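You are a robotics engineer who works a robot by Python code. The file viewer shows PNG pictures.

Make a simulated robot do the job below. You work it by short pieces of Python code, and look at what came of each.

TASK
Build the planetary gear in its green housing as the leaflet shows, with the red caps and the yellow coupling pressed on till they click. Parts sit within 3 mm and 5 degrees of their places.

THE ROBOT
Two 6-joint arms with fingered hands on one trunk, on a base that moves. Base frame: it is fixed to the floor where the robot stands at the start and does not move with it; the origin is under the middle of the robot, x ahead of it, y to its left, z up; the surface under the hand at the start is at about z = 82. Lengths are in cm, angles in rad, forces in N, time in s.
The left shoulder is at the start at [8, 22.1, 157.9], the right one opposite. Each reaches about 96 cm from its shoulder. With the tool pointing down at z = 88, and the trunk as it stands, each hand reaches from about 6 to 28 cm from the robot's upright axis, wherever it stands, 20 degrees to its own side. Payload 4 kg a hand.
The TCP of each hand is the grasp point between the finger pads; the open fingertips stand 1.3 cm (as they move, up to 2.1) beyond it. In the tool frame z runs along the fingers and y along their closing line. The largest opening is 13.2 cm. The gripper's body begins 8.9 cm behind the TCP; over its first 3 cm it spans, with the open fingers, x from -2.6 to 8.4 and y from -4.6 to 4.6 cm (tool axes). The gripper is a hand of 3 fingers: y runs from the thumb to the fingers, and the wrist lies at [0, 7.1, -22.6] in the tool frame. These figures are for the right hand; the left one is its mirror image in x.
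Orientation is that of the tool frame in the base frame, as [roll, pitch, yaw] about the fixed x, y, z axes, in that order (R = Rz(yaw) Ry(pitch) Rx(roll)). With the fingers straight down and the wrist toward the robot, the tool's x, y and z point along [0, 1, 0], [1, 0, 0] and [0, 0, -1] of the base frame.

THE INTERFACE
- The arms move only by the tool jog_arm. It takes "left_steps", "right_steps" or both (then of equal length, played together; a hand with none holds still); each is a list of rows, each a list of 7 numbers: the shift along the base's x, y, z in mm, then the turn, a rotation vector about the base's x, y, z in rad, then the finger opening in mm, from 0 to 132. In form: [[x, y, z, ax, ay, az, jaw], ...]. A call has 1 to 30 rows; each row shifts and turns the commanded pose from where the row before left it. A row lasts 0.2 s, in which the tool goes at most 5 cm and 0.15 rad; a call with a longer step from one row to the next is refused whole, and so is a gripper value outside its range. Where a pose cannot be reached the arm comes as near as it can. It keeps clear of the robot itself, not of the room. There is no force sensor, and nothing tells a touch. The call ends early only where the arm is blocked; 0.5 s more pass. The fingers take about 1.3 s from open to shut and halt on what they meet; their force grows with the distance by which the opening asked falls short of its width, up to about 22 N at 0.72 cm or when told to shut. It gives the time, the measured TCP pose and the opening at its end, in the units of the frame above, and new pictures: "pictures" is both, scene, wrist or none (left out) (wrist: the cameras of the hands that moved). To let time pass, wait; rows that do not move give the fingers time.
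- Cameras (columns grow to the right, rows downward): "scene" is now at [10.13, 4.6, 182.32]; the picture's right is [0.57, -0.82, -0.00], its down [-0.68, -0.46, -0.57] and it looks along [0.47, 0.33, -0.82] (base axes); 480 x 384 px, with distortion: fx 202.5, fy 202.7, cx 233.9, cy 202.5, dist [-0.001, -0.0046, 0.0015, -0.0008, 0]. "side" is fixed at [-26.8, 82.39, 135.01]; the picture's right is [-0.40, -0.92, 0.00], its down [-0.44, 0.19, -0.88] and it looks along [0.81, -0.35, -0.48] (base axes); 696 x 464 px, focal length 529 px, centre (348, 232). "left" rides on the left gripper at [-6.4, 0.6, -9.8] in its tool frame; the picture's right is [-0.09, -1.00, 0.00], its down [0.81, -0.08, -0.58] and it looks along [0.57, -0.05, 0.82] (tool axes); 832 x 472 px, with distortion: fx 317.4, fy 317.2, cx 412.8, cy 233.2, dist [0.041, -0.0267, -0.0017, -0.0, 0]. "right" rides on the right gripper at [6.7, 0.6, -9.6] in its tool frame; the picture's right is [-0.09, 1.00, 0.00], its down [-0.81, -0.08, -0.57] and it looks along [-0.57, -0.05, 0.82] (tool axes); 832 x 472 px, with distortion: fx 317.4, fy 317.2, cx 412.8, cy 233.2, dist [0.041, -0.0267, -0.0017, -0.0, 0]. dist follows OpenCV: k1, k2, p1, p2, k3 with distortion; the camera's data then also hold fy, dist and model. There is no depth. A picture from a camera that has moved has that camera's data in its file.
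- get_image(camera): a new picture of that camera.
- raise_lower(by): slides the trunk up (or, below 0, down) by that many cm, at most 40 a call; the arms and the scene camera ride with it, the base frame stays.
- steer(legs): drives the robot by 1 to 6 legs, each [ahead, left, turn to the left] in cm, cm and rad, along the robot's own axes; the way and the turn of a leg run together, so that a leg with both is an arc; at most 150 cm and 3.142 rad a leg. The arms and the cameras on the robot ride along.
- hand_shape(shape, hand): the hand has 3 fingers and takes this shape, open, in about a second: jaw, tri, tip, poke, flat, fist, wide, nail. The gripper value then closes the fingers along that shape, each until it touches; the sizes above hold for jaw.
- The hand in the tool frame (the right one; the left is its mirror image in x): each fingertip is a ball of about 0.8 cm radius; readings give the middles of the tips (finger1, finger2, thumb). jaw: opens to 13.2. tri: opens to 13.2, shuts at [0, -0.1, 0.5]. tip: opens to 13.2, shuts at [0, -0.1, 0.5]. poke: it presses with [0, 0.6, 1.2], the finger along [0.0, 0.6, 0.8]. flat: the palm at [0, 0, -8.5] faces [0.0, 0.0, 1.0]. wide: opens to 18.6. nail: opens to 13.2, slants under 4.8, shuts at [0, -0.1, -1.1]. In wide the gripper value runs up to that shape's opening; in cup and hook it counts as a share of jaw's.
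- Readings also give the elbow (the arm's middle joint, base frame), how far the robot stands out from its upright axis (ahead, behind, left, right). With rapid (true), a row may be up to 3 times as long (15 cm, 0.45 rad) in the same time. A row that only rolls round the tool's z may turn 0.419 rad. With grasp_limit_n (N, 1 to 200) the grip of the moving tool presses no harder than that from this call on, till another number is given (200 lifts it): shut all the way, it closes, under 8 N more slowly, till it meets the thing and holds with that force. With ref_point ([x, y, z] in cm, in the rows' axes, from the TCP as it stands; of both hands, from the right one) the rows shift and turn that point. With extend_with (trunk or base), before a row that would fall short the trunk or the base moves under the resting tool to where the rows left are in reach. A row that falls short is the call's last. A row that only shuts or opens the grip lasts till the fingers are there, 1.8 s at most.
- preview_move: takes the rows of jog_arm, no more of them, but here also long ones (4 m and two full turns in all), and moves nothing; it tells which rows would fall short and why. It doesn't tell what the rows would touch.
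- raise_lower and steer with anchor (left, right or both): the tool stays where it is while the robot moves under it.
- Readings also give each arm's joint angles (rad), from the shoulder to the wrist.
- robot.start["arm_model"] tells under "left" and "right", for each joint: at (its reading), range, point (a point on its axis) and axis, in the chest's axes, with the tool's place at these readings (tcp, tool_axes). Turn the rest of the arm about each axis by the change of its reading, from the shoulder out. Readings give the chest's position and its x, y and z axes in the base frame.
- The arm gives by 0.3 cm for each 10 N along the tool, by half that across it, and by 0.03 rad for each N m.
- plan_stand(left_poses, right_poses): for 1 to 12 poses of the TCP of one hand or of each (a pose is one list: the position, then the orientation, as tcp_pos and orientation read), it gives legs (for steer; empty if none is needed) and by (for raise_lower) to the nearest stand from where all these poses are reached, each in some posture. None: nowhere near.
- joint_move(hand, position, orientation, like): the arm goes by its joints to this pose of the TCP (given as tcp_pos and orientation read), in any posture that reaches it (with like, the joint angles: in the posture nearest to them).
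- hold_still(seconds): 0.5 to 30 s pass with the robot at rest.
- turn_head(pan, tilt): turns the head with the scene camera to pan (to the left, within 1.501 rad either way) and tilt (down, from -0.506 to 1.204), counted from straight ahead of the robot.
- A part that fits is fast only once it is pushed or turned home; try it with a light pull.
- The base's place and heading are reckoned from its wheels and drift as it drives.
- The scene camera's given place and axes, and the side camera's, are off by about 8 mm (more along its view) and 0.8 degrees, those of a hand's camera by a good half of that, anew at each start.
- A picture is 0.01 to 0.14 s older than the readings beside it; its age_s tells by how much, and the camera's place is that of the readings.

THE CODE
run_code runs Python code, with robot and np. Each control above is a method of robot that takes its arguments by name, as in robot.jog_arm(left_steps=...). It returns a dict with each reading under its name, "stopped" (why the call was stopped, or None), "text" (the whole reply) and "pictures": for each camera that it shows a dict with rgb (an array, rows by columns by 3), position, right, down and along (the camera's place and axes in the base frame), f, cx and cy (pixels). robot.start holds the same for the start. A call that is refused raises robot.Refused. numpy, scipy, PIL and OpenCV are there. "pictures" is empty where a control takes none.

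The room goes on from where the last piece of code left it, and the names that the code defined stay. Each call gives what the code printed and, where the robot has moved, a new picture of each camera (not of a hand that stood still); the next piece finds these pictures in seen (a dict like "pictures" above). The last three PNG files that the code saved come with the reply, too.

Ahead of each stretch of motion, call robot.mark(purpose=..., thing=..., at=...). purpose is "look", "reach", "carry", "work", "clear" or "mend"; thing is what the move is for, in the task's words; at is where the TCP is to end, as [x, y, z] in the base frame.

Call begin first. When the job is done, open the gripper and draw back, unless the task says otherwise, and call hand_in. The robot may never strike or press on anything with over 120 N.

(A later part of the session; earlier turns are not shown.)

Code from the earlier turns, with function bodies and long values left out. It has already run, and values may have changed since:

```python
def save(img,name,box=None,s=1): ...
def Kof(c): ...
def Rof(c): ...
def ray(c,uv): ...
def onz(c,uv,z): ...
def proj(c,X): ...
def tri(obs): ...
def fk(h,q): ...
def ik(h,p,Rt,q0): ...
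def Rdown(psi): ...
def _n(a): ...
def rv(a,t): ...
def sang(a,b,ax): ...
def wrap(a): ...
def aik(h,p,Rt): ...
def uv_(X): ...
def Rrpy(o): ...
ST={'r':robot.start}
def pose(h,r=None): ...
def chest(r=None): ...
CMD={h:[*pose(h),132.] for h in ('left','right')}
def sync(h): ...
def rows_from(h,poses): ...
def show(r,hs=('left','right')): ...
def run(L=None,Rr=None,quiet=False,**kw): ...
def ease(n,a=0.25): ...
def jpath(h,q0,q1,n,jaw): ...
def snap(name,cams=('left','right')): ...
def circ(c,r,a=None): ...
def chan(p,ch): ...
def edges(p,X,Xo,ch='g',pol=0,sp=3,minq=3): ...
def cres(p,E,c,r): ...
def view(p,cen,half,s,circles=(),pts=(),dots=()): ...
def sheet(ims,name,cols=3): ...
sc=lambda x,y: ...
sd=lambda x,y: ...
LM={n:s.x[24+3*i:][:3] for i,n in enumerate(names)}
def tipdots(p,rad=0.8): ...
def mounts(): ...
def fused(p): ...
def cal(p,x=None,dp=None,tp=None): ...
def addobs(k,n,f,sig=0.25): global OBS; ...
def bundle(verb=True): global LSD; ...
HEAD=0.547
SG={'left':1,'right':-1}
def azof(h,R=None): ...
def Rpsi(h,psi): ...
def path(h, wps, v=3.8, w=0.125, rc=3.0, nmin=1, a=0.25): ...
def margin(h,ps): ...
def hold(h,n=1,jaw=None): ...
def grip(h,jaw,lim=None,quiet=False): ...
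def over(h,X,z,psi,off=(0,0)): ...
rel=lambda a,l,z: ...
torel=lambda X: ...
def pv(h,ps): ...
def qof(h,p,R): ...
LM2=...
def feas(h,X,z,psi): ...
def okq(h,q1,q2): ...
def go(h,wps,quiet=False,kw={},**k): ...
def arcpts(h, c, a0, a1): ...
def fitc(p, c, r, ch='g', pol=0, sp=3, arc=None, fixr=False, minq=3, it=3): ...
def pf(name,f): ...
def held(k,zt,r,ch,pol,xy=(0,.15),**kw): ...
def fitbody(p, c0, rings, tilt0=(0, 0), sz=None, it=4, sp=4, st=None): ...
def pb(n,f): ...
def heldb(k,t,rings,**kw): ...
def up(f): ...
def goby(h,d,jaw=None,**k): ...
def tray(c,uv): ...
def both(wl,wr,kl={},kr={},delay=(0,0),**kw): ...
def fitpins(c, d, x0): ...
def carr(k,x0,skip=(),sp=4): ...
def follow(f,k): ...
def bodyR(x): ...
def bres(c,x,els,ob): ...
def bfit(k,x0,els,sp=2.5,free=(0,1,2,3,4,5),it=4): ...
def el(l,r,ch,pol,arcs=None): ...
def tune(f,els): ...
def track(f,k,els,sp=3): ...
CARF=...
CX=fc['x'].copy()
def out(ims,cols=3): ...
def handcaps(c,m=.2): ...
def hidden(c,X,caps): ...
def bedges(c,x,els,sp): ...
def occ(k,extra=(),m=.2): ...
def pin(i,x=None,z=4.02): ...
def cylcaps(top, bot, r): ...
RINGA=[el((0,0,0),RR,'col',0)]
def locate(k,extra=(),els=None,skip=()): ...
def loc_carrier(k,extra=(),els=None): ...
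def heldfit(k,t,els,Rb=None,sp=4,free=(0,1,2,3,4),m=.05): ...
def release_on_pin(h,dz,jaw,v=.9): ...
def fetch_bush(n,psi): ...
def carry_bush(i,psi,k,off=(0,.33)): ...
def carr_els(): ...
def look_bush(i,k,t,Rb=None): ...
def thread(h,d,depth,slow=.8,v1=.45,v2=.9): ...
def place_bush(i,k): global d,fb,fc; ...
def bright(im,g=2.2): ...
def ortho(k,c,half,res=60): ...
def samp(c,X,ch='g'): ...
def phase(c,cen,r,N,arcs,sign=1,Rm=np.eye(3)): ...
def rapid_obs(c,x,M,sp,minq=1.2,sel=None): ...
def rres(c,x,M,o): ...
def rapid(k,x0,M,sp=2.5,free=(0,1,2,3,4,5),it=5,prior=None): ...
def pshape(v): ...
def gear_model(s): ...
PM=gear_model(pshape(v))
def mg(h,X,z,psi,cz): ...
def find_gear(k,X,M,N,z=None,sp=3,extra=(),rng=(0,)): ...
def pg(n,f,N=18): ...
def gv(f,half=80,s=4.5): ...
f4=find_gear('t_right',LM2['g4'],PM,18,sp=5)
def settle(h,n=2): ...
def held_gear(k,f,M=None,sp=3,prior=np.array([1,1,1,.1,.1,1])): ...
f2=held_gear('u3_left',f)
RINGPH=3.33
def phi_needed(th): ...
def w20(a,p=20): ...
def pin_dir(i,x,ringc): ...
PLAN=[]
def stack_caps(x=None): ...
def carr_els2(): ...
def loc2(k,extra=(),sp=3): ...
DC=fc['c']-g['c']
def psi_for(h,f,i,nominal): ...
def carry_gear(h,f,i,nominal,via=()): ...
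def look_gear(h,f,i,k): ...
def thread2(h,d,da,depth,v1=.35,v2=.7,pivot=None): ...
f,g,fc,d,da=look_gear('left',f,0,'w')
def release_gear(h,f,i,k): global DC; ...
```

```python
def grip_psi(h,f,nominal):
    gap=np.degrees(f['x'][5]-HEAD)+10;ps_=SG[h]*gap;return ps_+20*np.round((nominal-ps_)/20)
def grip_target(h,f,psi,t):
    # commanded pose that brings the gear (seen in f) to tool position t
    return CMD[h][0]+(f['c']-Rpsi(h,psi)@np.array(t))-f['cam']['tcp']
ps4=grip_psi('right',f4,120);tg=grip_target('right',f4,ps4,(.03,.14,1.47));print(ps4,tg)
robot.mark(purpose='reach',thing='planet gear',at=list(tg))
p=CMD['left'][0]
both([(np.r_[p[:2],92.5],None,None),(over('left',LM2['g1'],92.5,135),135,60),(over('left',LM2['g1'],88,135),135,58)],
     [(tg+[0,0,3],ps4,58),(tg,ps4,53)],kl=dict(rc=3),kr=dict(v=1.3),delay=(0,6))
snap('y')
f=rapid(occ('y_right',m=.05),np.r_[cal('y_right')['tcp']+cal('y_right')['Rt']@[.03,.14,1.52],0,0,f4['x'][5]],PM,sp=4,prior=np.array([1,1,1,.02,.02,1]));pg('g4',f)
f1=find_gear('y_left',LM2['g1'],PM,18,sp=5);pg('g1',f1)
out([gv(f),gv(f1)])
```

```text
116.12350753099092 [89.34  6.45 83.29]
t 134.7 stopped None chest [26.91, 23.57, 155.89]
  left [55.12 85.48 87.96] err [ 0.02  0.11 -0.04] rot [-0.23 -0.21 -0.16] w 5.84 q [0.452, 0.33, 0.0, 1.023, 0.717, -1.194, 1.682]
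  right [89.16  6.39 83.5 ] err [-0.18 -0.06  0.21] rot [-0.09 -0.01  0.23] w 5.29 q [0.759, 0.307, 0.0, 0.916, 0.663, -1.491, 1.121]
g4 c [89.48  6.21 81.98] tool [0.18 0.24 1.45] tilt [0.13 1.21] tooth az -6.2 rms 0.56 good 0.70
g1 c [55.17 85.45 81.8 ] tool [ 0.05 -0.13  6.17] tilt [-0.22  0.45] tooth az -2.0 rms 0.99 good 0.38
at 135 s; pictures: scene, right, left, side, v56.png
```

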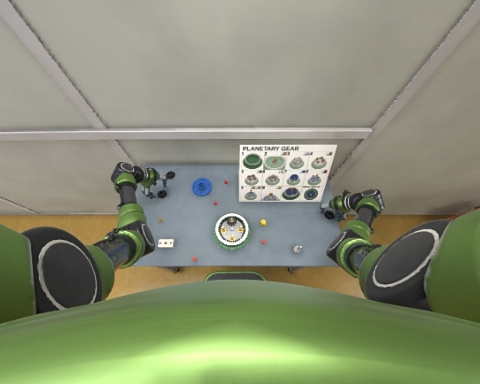

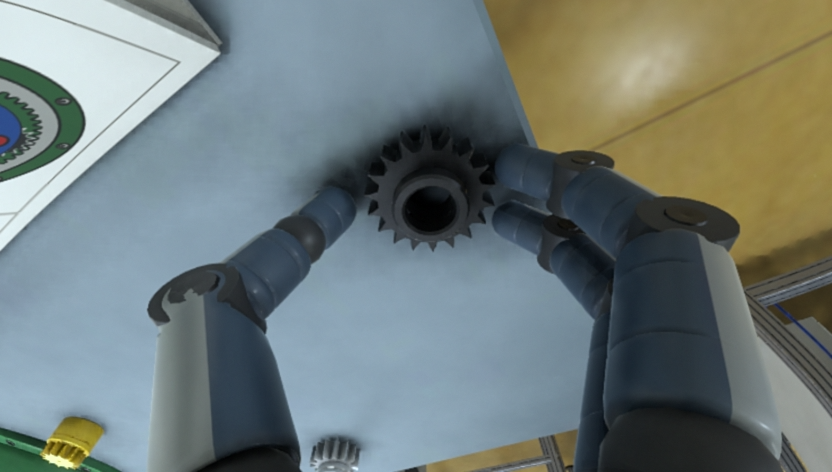

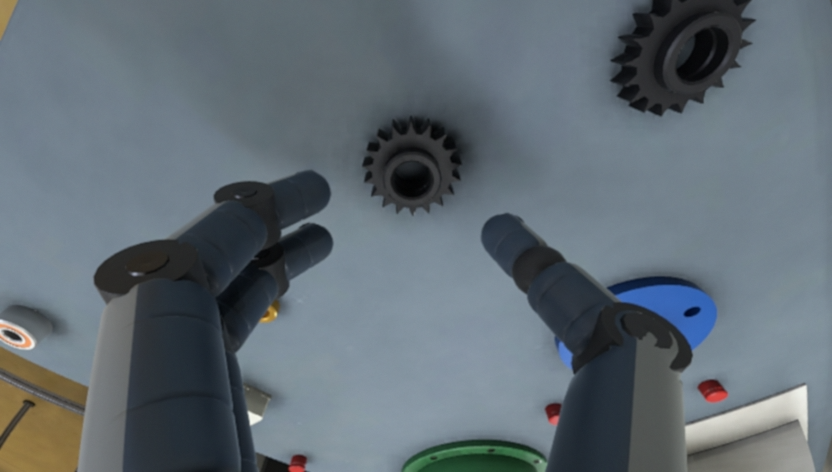

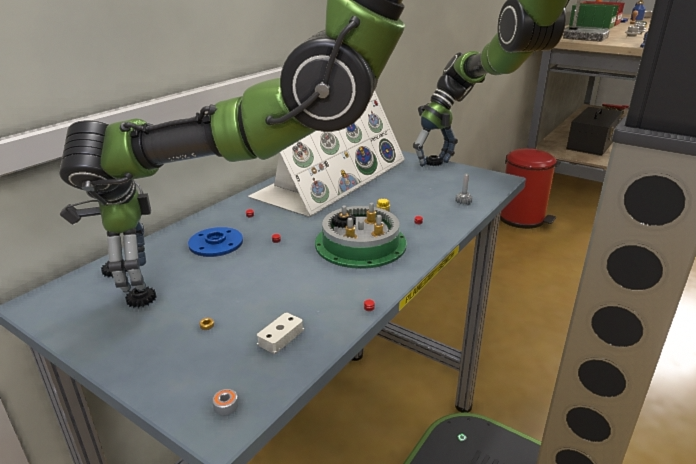

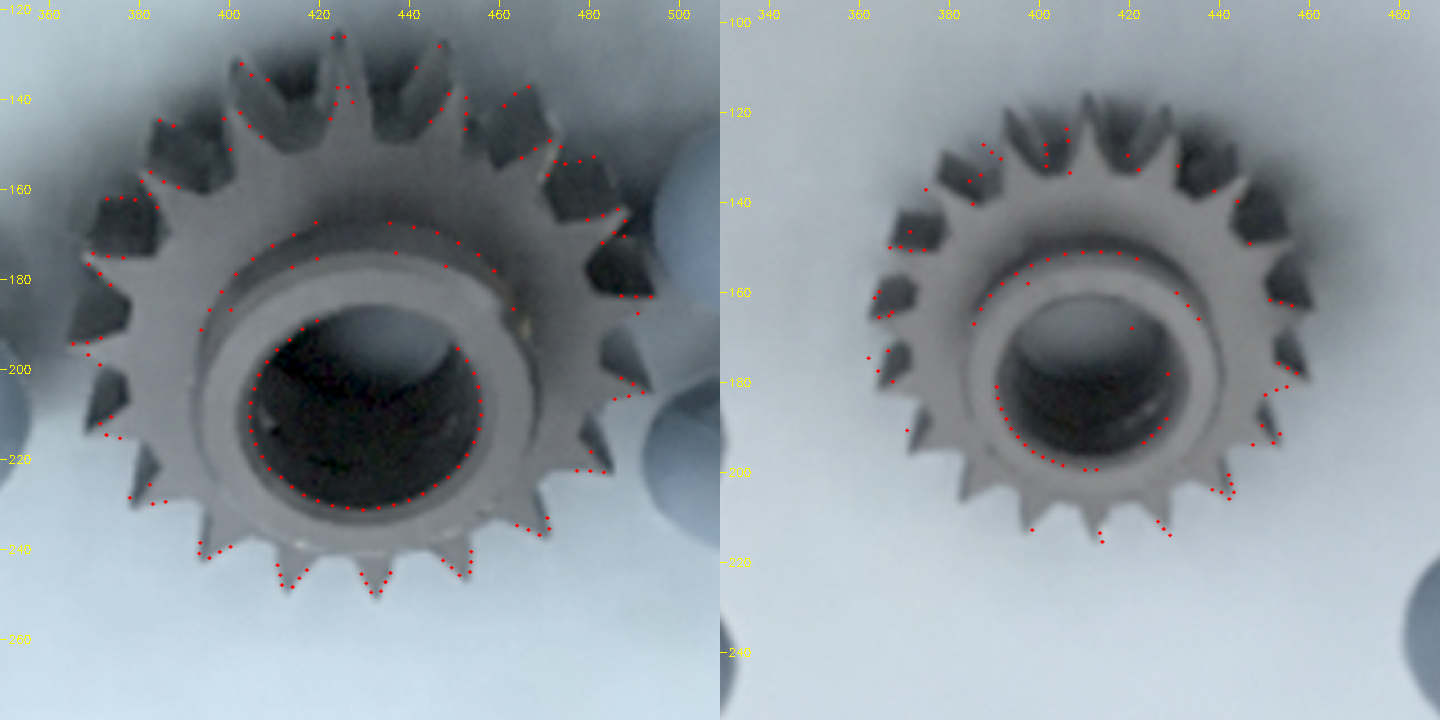

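```python
f1=find_gear('y_left',[55.17,85.45],PM,18,sp=4,rng=(-.2,0,.2));pg('g1',f1)
f2g=find_gear('y_left',LM2['g2'],PM,18,sp=4,rng=(-.2,0,.2));pg('g2',f2g)
def grab_gear(h,f,k):
    grip(h,0,8,quiet=True);settle(h)
    robot.mark(purpose='carry',thing='planet gear',at=list(LM['ring']+[0,0,1.7]))
    goby(h,[0,0,1.0],v=.5);print(ST['r'][h+'_fingertips'])
    snap(k,[h]);f2=held_gear(k+'_'+h,dict(f,t=np.array([.04,.1,f['t'][2]])),sp=4);pg('lift',f2);return f2
fr_=grab_gear('right',f,'z')
out([gv(fr_,100,3.2),gv(f1,100,3.2),gv(f2g,100,3.2)])
print(psi_for('right',fr_,3,110))
```

```text
g1 c [55.31 85.69 81.91] tool [-0.2  -0.21  6.06] tilt [-0.3  0.5] tooth az -8.4 rms 0.62 good 0.63
g2 c [66.94 89.2  81.97] tool [ -6.38 -10.67   6.01] tilt [-0.52  0.08] tooth az 9.8 rms 0.58 good 0.69
  tips [[1.19, 3.19, 0.63], [-1.25, 3.13, 0.56], [0.0, -3.07, 0.48]]
t 137.5 stopped None chest [27.01, 23.71, 155.94]
  right [89.35  6.55 84.16] err [ 0.01  0.1  -0.13] rot [-0.09 -0.01  0.23] w 4.13 q [0.759, 0.29, 0.0, 0.967, 0.661, -1.517, 1.141]
[[1.22, 2.91, 0.56], [-1.2, 2.87, 0.51], [0.0, -2.84, 0.37]]
lift c [89.37  6.34 82.7 ] tool [0.   0.14 1.51] tilt [0.2  0.46] tooth az -4.4 rms 0.66 good 0.63
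115.69043410030413
at 137 s; pictures: scene, right, side, v57.png
```

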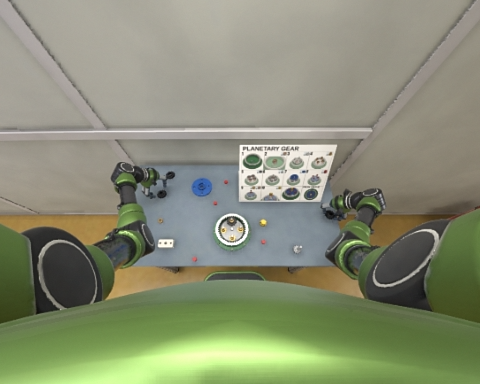

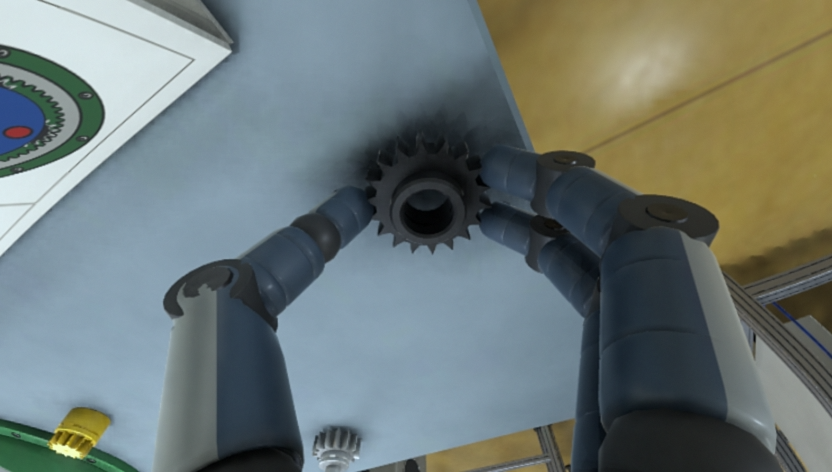

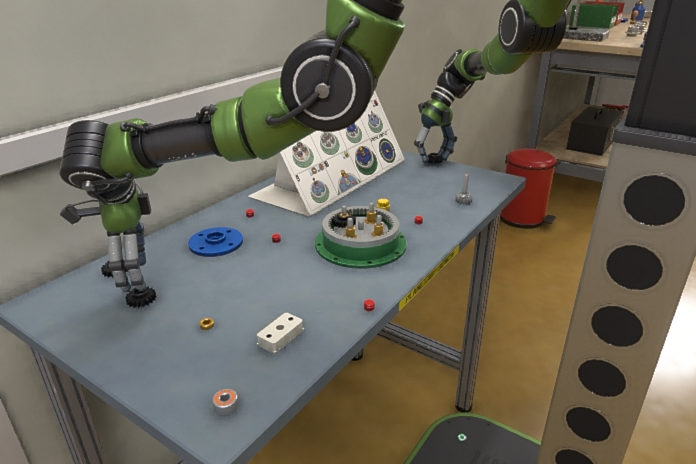

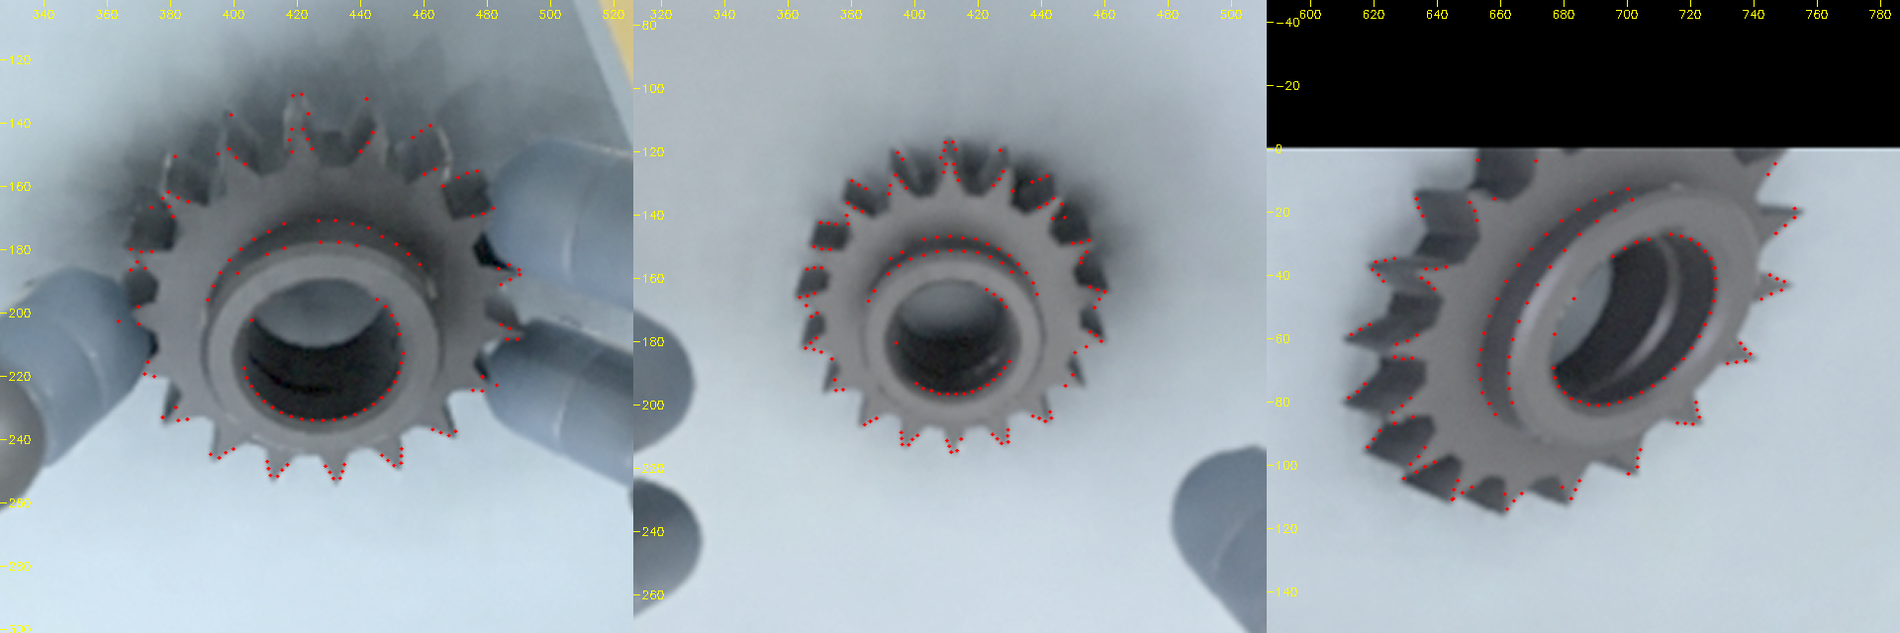

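```python
def carry_gear(h,f,i,nominal,via=()):
    ps_=psi_for(h,f,i,nominal);off=f['t'][:2];p=CMD[h][0];zb=f['t'][2];print('psi',ps_)
    robot.mark(purpose='carry',thing='planet gear',at=list(over(h,pin(i),87.05+zb,ps_,off)))
    go(h,[(np.r_[p[:2],91.2+zb],None,None)]+list(via)+[(over(h,pin(i),91.2+zb,ps_,off),ps_,None),(over(h,pin(i),89.75+zb,ps_,off),ps_,None)],rc=3,v=3.5)
    print(ST['r'][h+'_fingertips'])
carry_gear('right',fr_,3,110)
f,g,fc,d,da=look_gear('right',fr_,3,'A1')
```

```text
psi 115.69043410030413
t 142.0 stopped None chest [26.82, 23.64, 155.88]
  right [59.37 40.18 91.26] err [ 0.05 -0.11 -0.  ] rot [ 0.11 -0.22  0.25] w 4.13 q [-0.469, -0.255, 0.0, 1.794, 0.48, -1.004, 2.339]
[[1.22, 2.91, 0.56], [-1.16, 2.95, 0.38], [0.0, -2.84, 0.37]]
held c [59.42 40.1  89.72] tool [0.03 0.1  1.46] tilt [-0.07 -1.08] tooth az -3.7 rms 0.77 good 0.57
carrier [-0.   -0.05 -1.39] yaw 2.01 rms 0.35 [18, 4, 11, 4, 25, 0, 23, 0, 0]
bushing top - gear bottom [-0.07  0.08 -2.27] turn needed 0.0 ring phase 3.30
at 142 s; pictures: scene, right, side, v58.png
```

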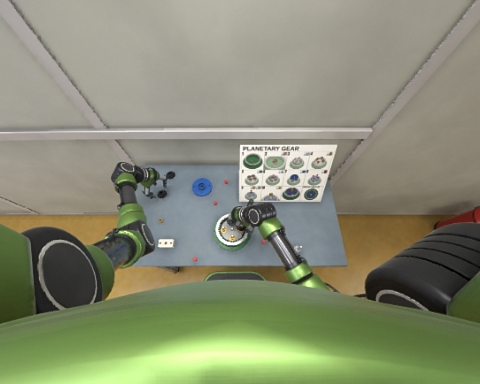

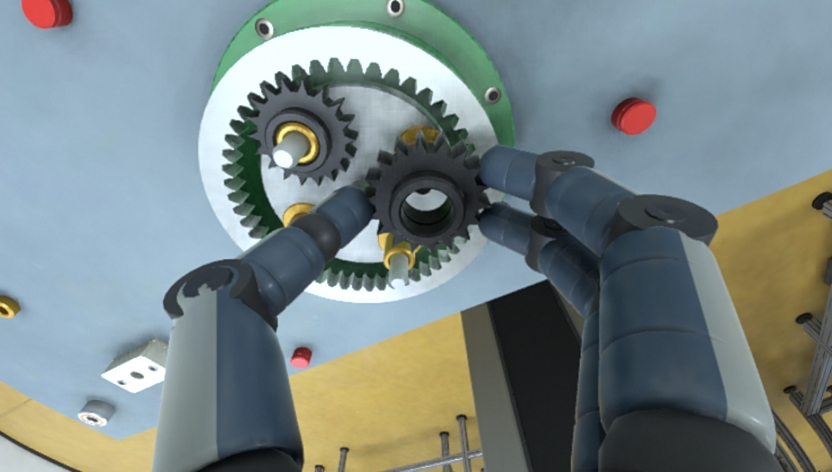

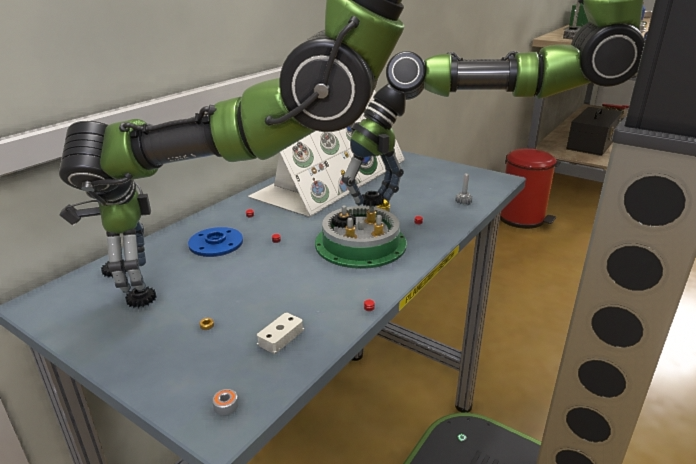

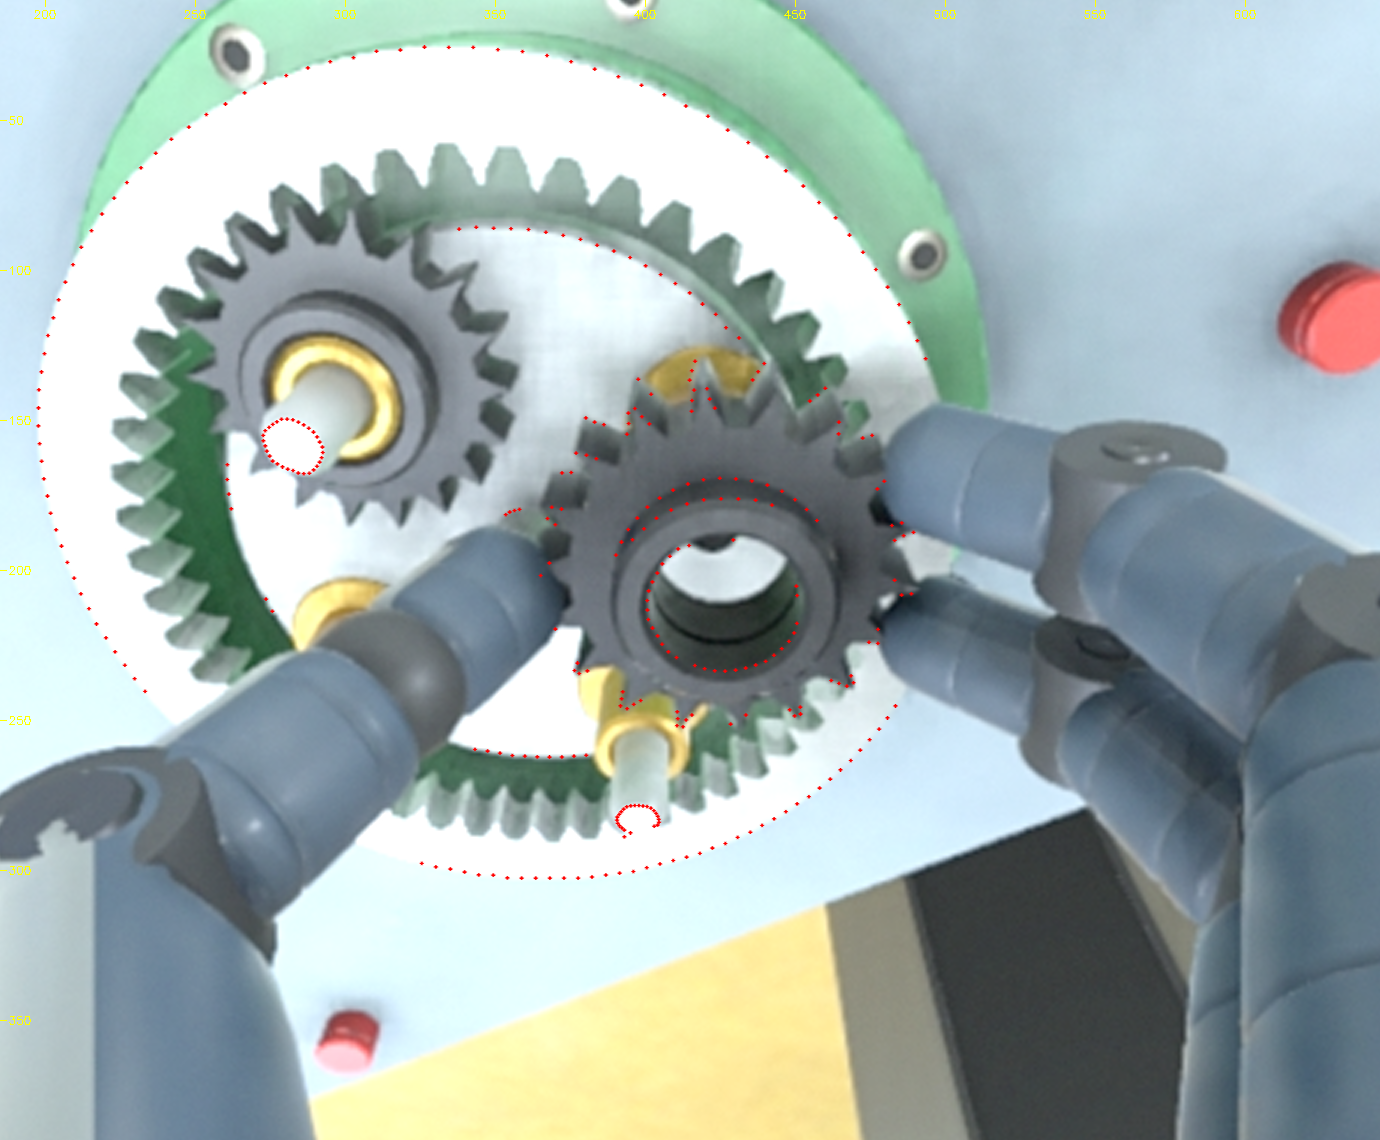

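```python
robot.mark(purpose='carry',thing='planet gear',at=list(CMD['right'][0]+d+[0,0,-.5]))
thread2('right',d,da,.5,pivot=f['t'])
f,g,fc,d,da=look_gear('right',f,3,'A2')
```

```text
t 143.6 stopped None chest [26.82, 23.64, 155.88]
  right [59.26 40.37 88.52] err [ 0.01 -0.    0.03] rot [-0.01 -0.23  0.2 ] w 4.13 q [-0.475, -0.239, 0.0, 1.703, 0.501, -0.935, 2.3]
held c [59.36 40.28 87.02] tool [-0.03  0.08  1.52] tilt [ 1.41 -1.81] tooth az -4.1 rms 0.75 good 0.57
carrier [-0.   -0.05 -1.39] yaw 2.03 rms 0.31 [16, 6, 13, 0, 30, 0, 18, 30, 4]
bushing top - gear bottom [ 0.01 -0.1   0.41] turn needed 0.6 ring phase 3.37
at 144 s; pictures: scene, right, side, v59.png
```

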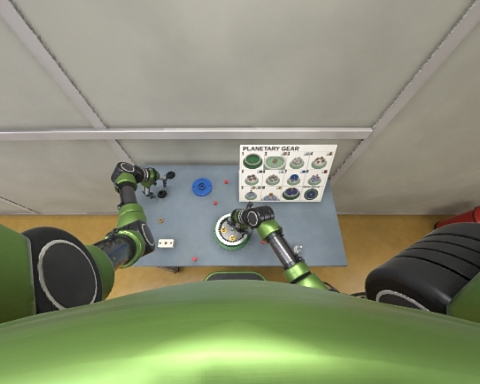

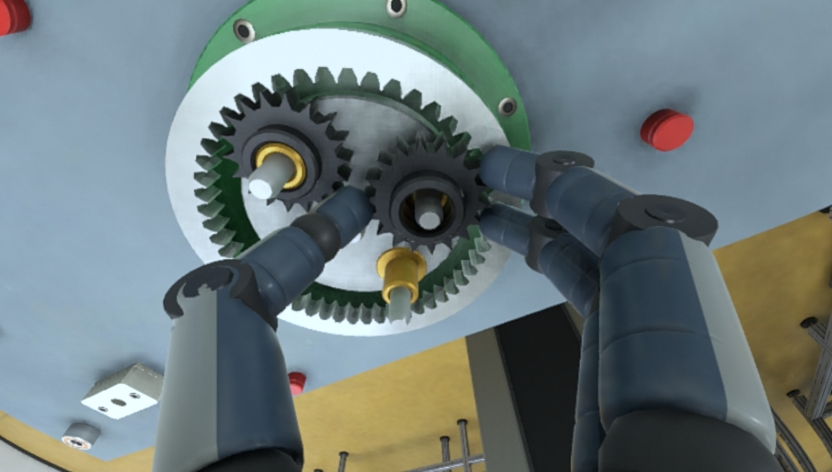

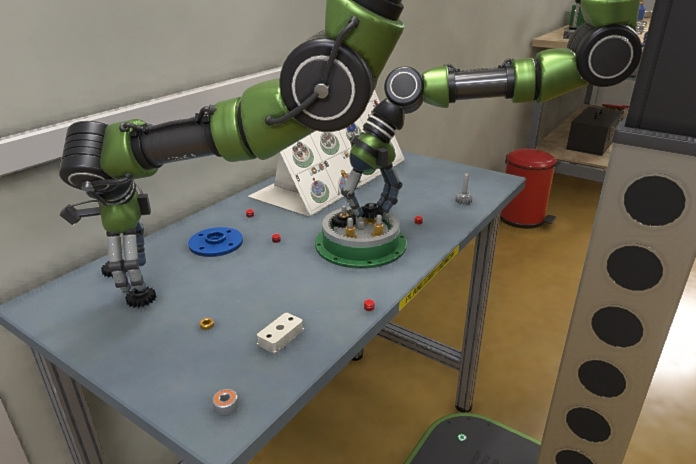

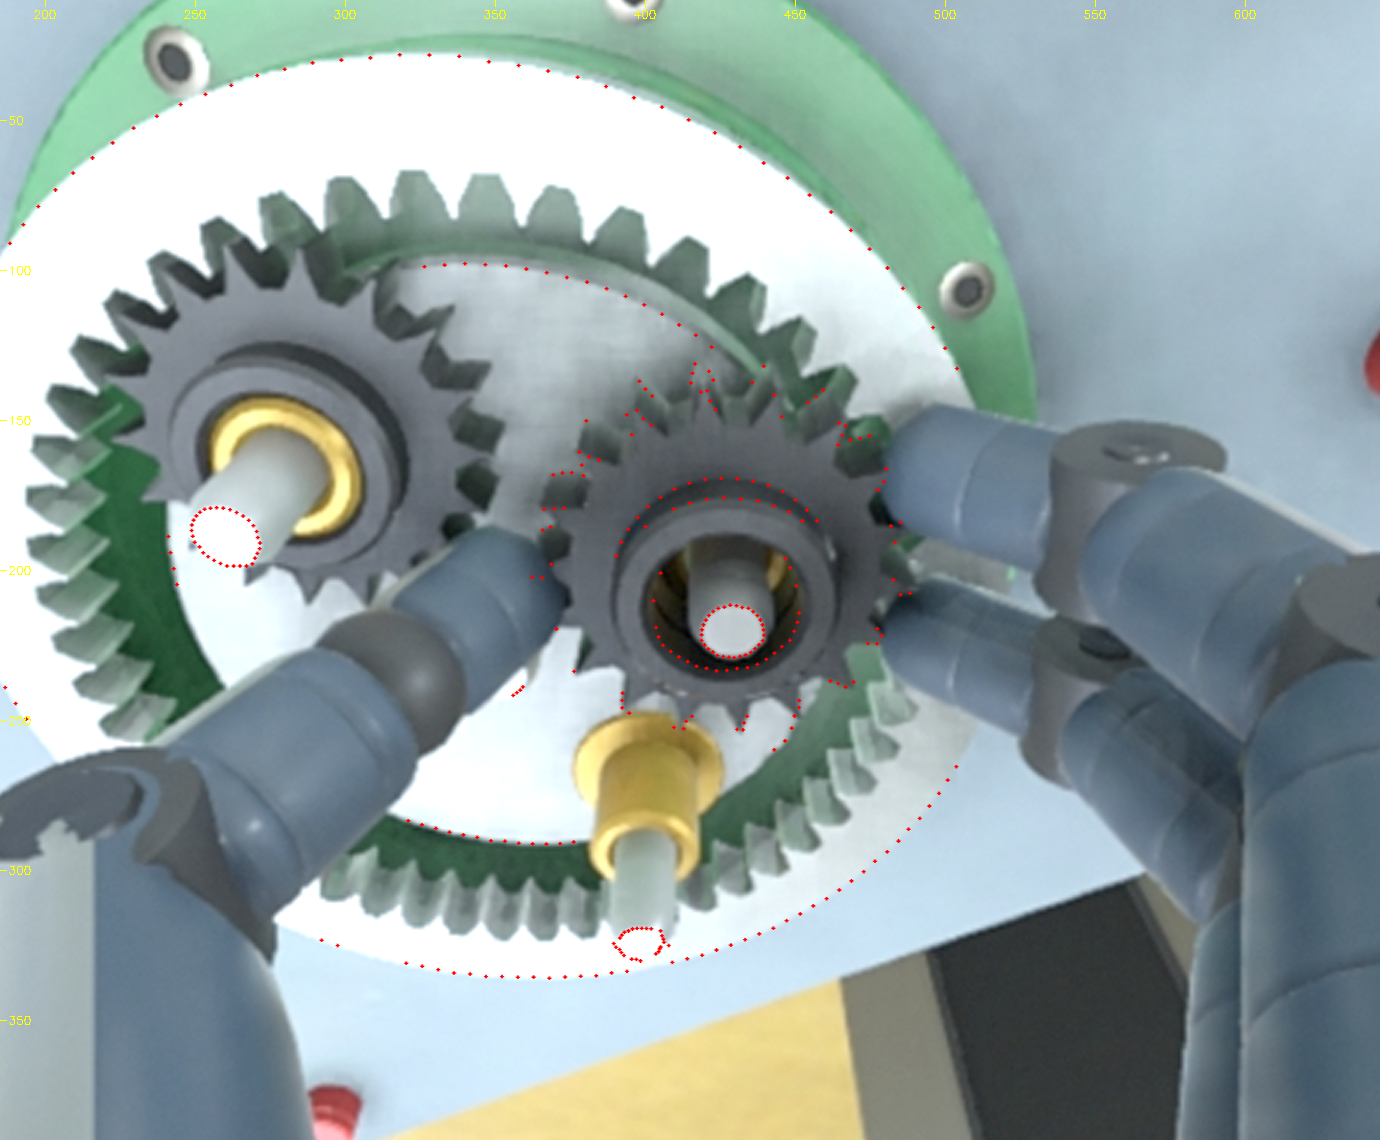

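```python
b=release_gear('right',f,3,'A3')
```

```text
carrier [ 0.   -0.05 -1.39] yaw 2.02 rms 0.30 [14, 8, 15, 1, 31, 0, 19, 29, 20]
planet c [58.99 40.16 84.91] tool [-0.41  0.15  3.59] tilt [-0.66 -1.76] tooth az -8.8 rms 0.85 good 0.42
rel. pin foot [-0.38 -0.01 -0.42] mesh err -5.1
at 145 s; pictures: scene, right, side, v60.png
```

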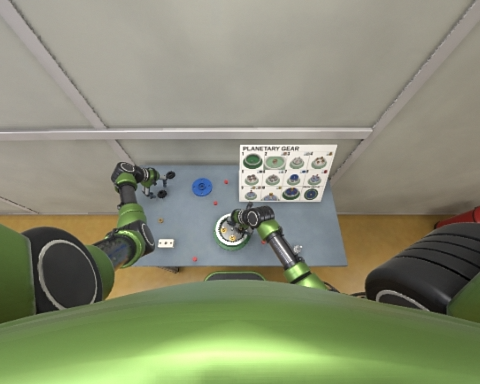

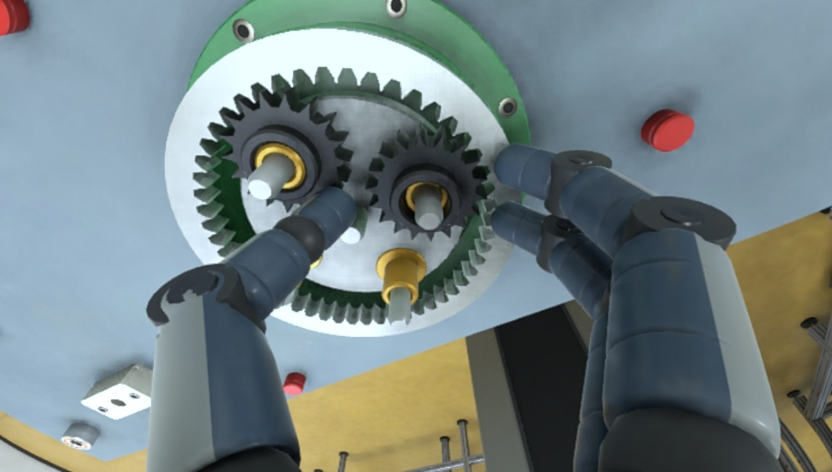

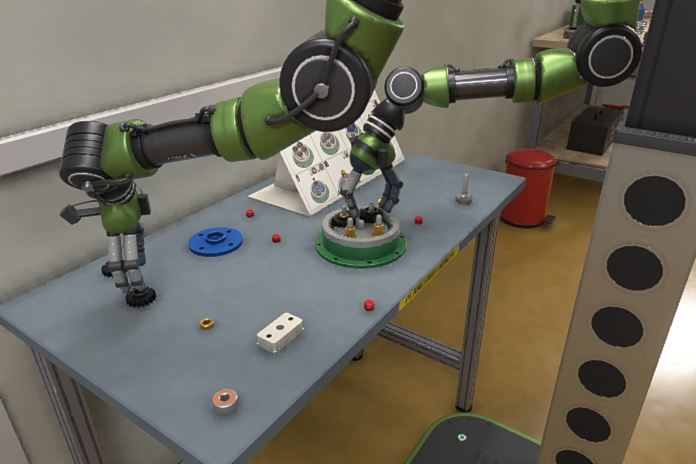

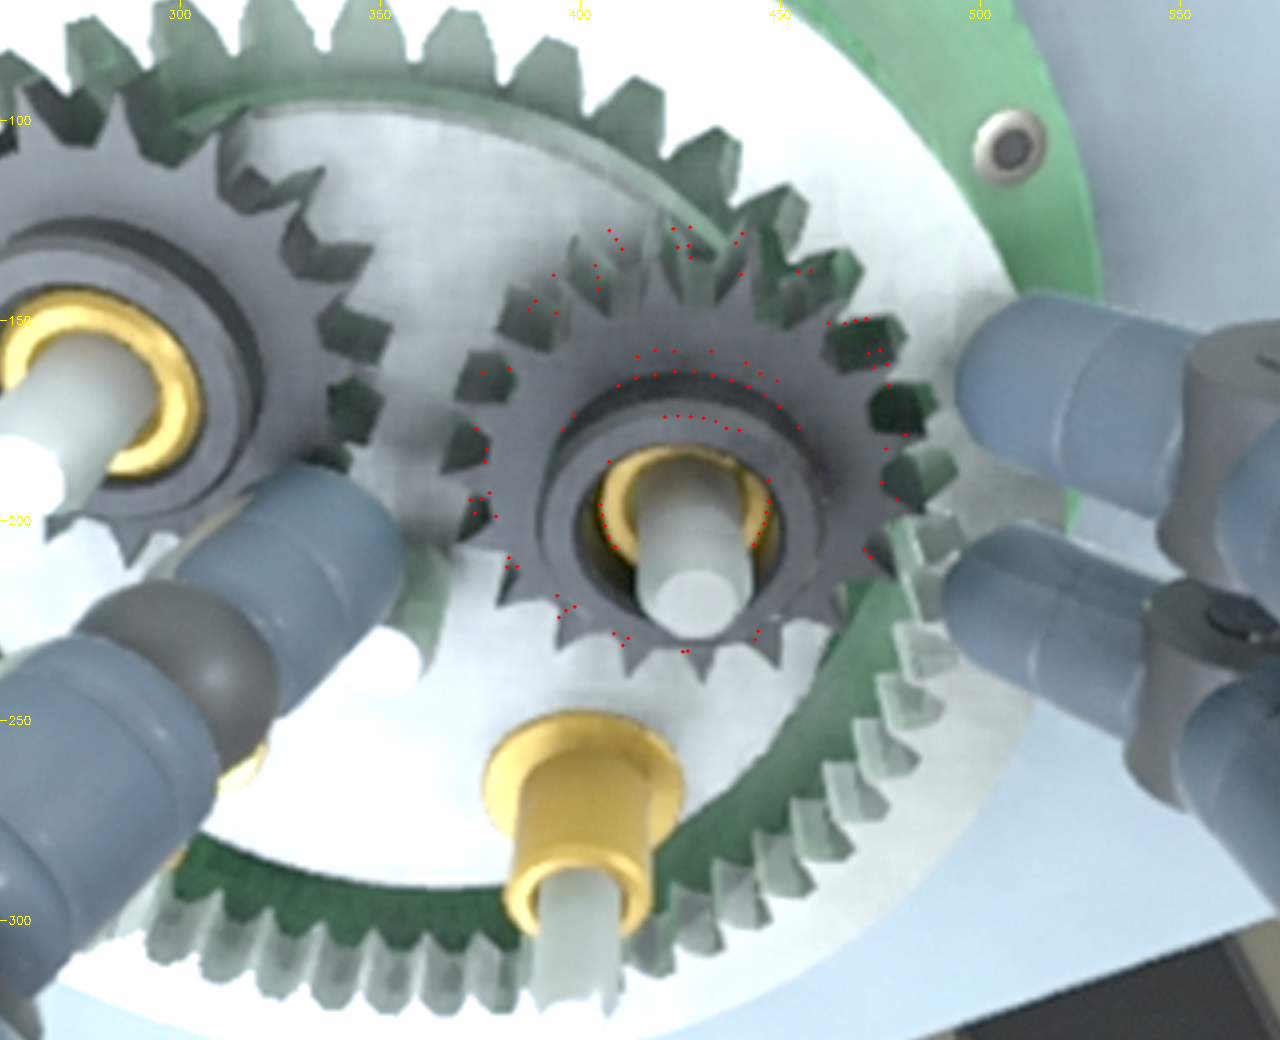

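```python
snap('A4',['right']);k='A4_right'
g,fc=loc2(k)
x=np.r_[pin(3,fc['x'],.25),0,0,f['x'][5]]
res=[]
for dz in (0,.25,.5,.75,1.0,1.25):
    for dph in (-4,0,4):
        r_=rapid(occ(k,[(pin(3,fc['x'],2),pin(3,fc['x'],3.7),.55)],m=.05),x+[0,0,dz,0,0,np.radians(dph)],PM,sp=2.5,prior=np.array([.1,.1,.3,.03,.03,1]),it=4)
        res.append((r_['good'],dz,dph,r_))
res.sort(key=lambda a:-a[0])
for a in res[:4]: pg('%s %s'%a[1:3],a[3]); print(a[3]['c']-pin(3,fc['x'],0))
best=res[0][3]
out([view(dict(best['cam'],rgb=bright(best['cam']['rgb'],1.5)),(425,190),(90,80),7,dots=[best['E']])])
```

```text
carrier [ 0.   -0.05 -1.39] yaw 2.04 rms 0.30 [14, 8, 15, 2, 29, 0, 17, 29, 20]
0.5 0 c [59.3  40.18 85.94] tool [-0.09  0.16  2.55] tilt [-3.5   2.48] tooth az -3.7 rms 0.70 good 0.67
[-0.07  0.01  0.61]
0.75 0 c [59.31 40.18 85.96] tool [-0.08  0.16  2.53] tilt [-3.51  2.73] tooth az -3.7 rms 0.67 good 0.65
[-0.06  0.01  0.63]
0.5 4 c [59.37 40.21 86.03] tool [-0.03  0.15  2.47] tilt [-2.54  2.71] tooth az -3.4 rms 0.56 good 0.59
[-0.    0.03  0.7 ]
1.0 0 c [59.37 40.09 86.38] tool [-0.03  0.26  2.11] tilt [-3.1   0.05] tooth az -1.9 rms 0.69 good 0.48
[ 0.   -0.08  1.05]
at 145 s; pictures: v61.png
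```

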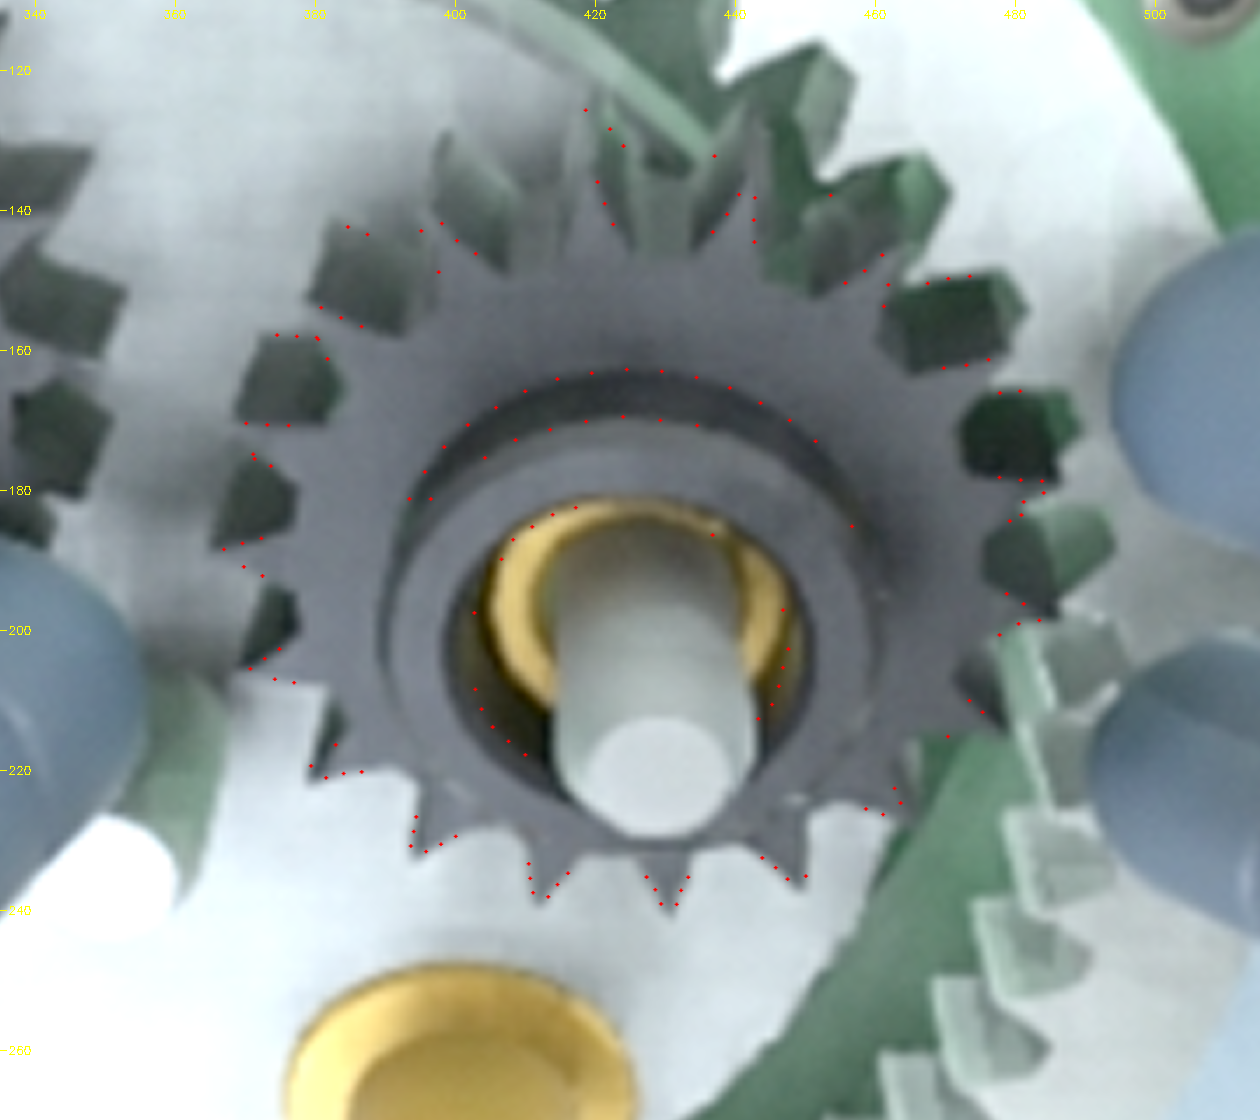

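```python
h='right';print(g['c'],g['cam']['tcp'],CMD[h][0])
zt=g['c'][2]-g['cam']['tcp'][2]   # ring top rel. TCP
robot.mark(purpose='work',thing='planet gear',at=list(CMD[h][0]+[0,0,zt+1.38]))
p,R,j=CMD[h]
ps=[(p+[0,0,.6],R,53),(p+[0,0,.7],R,40),(p+[0,0,.7],R,26),(p+[0,0,.45],R,26)]
for z in np.linspace(.2,zt+1.38,4): ps.append((p+[0,0,z],R,26))
run(Rr=ps);print(ST['r']['right_fingertips'])
snap('A5',['right']);k='A5_right'
c=cal(k);out([view(dict(c,rgb=bright(c['rgb'],1.5)),(400,190),(200,120),4)])
```

```text
[57.17 43.56 86.72] [59.37 40.35 88.49] [59.25 40.37 88.49]
t 147.8 stopped None chest [26.77, 23.59, 155.89]
  right [59.24 40.37 88.35] err [-0.01 -0.    0.26] rot [ 0.   -0.35  0.2 ] w 2.63 q [-0.476, -0.236, 0.0, 1.691, 0.501, -0.927, 2.299]
[[1.2, 2.14, 0.52], [-1.2, 2.12, 0.42], [-0.08, -2.16, 0.33]]
at 148 s; pictures: scene, right, side, v62.png
```

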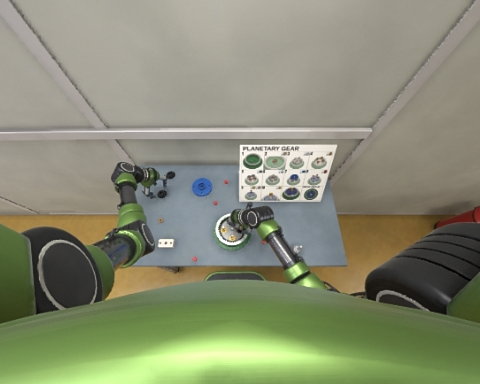

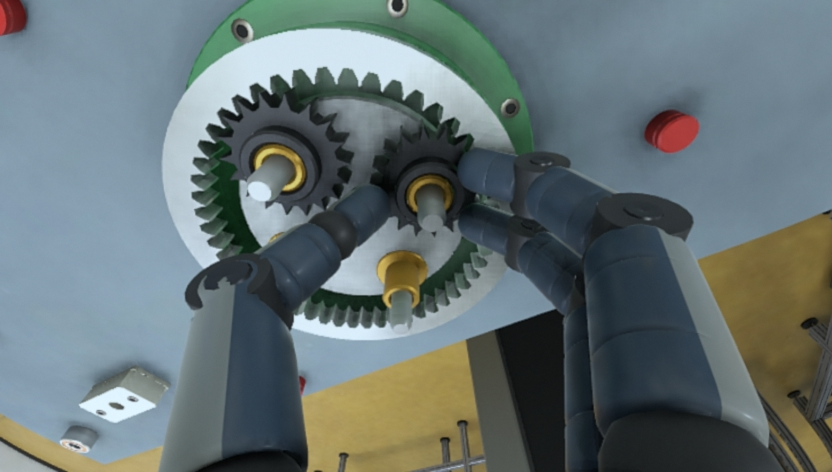

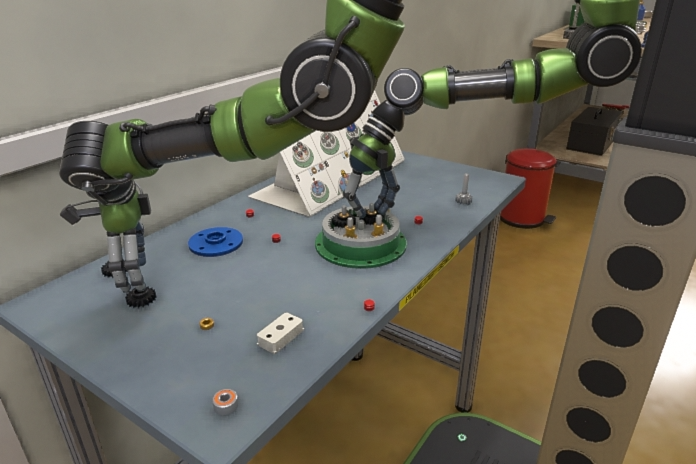

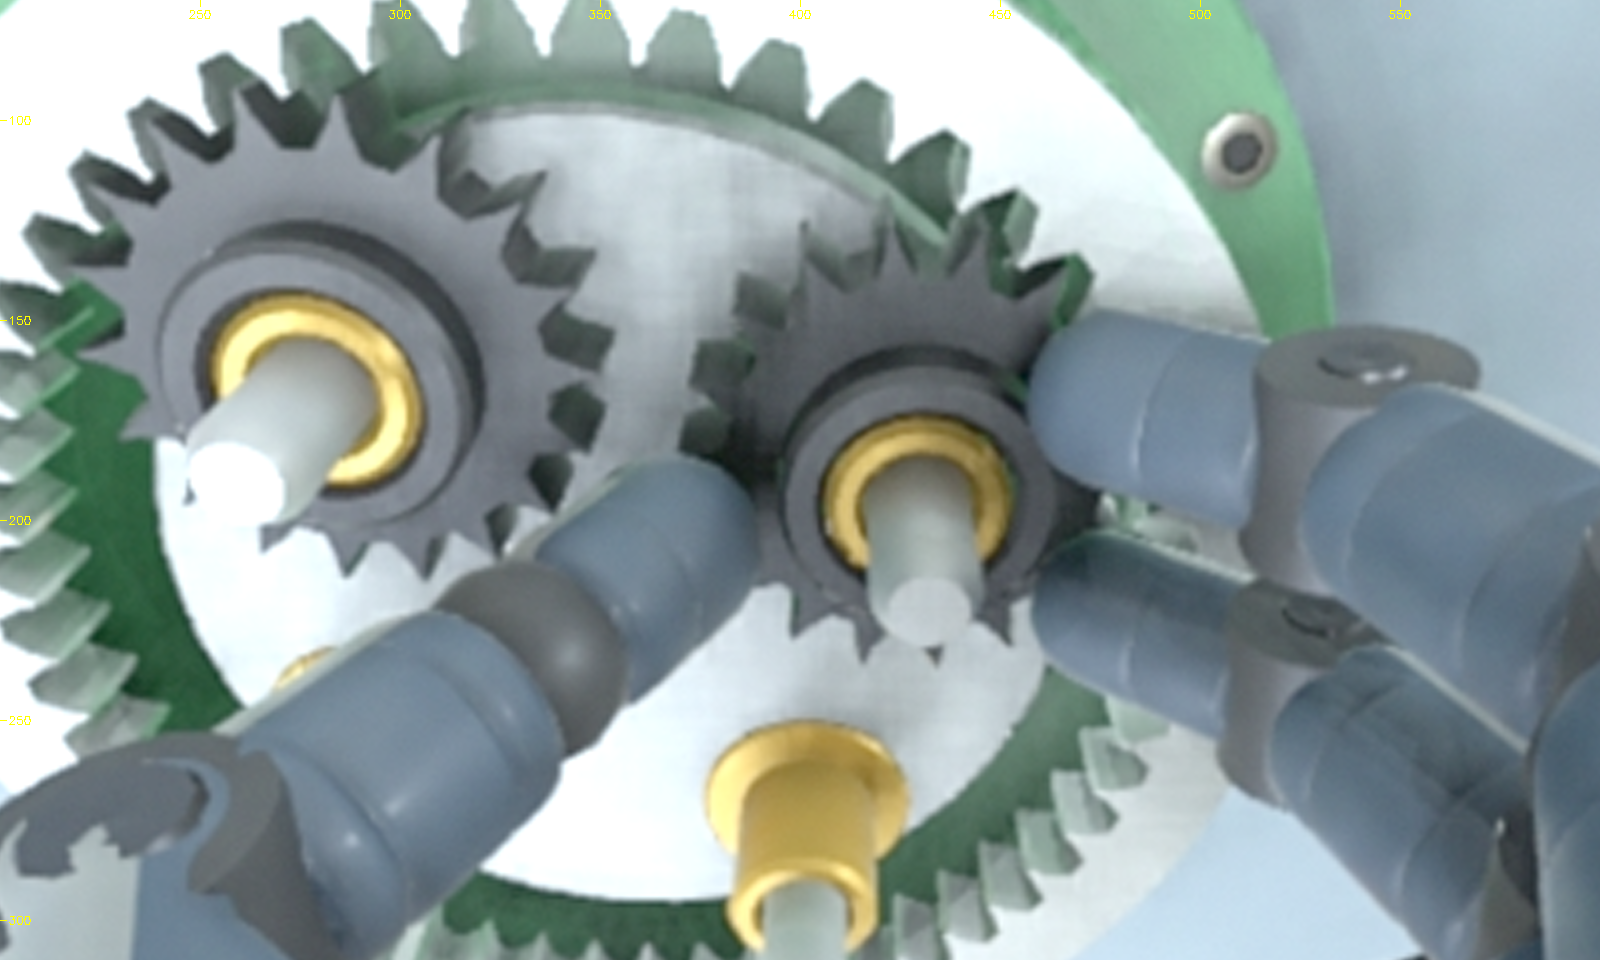

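```python
print(CMD['left'][0],azof('left'),CMD['left'][2]);print(torel(LM['sun']))
```

```text
[55.1  85.37 88.  ] 135.0 58.0
[ 27.79 -29.23  88.87]
at 148 s; pictures: none, as the robot has not moved
```

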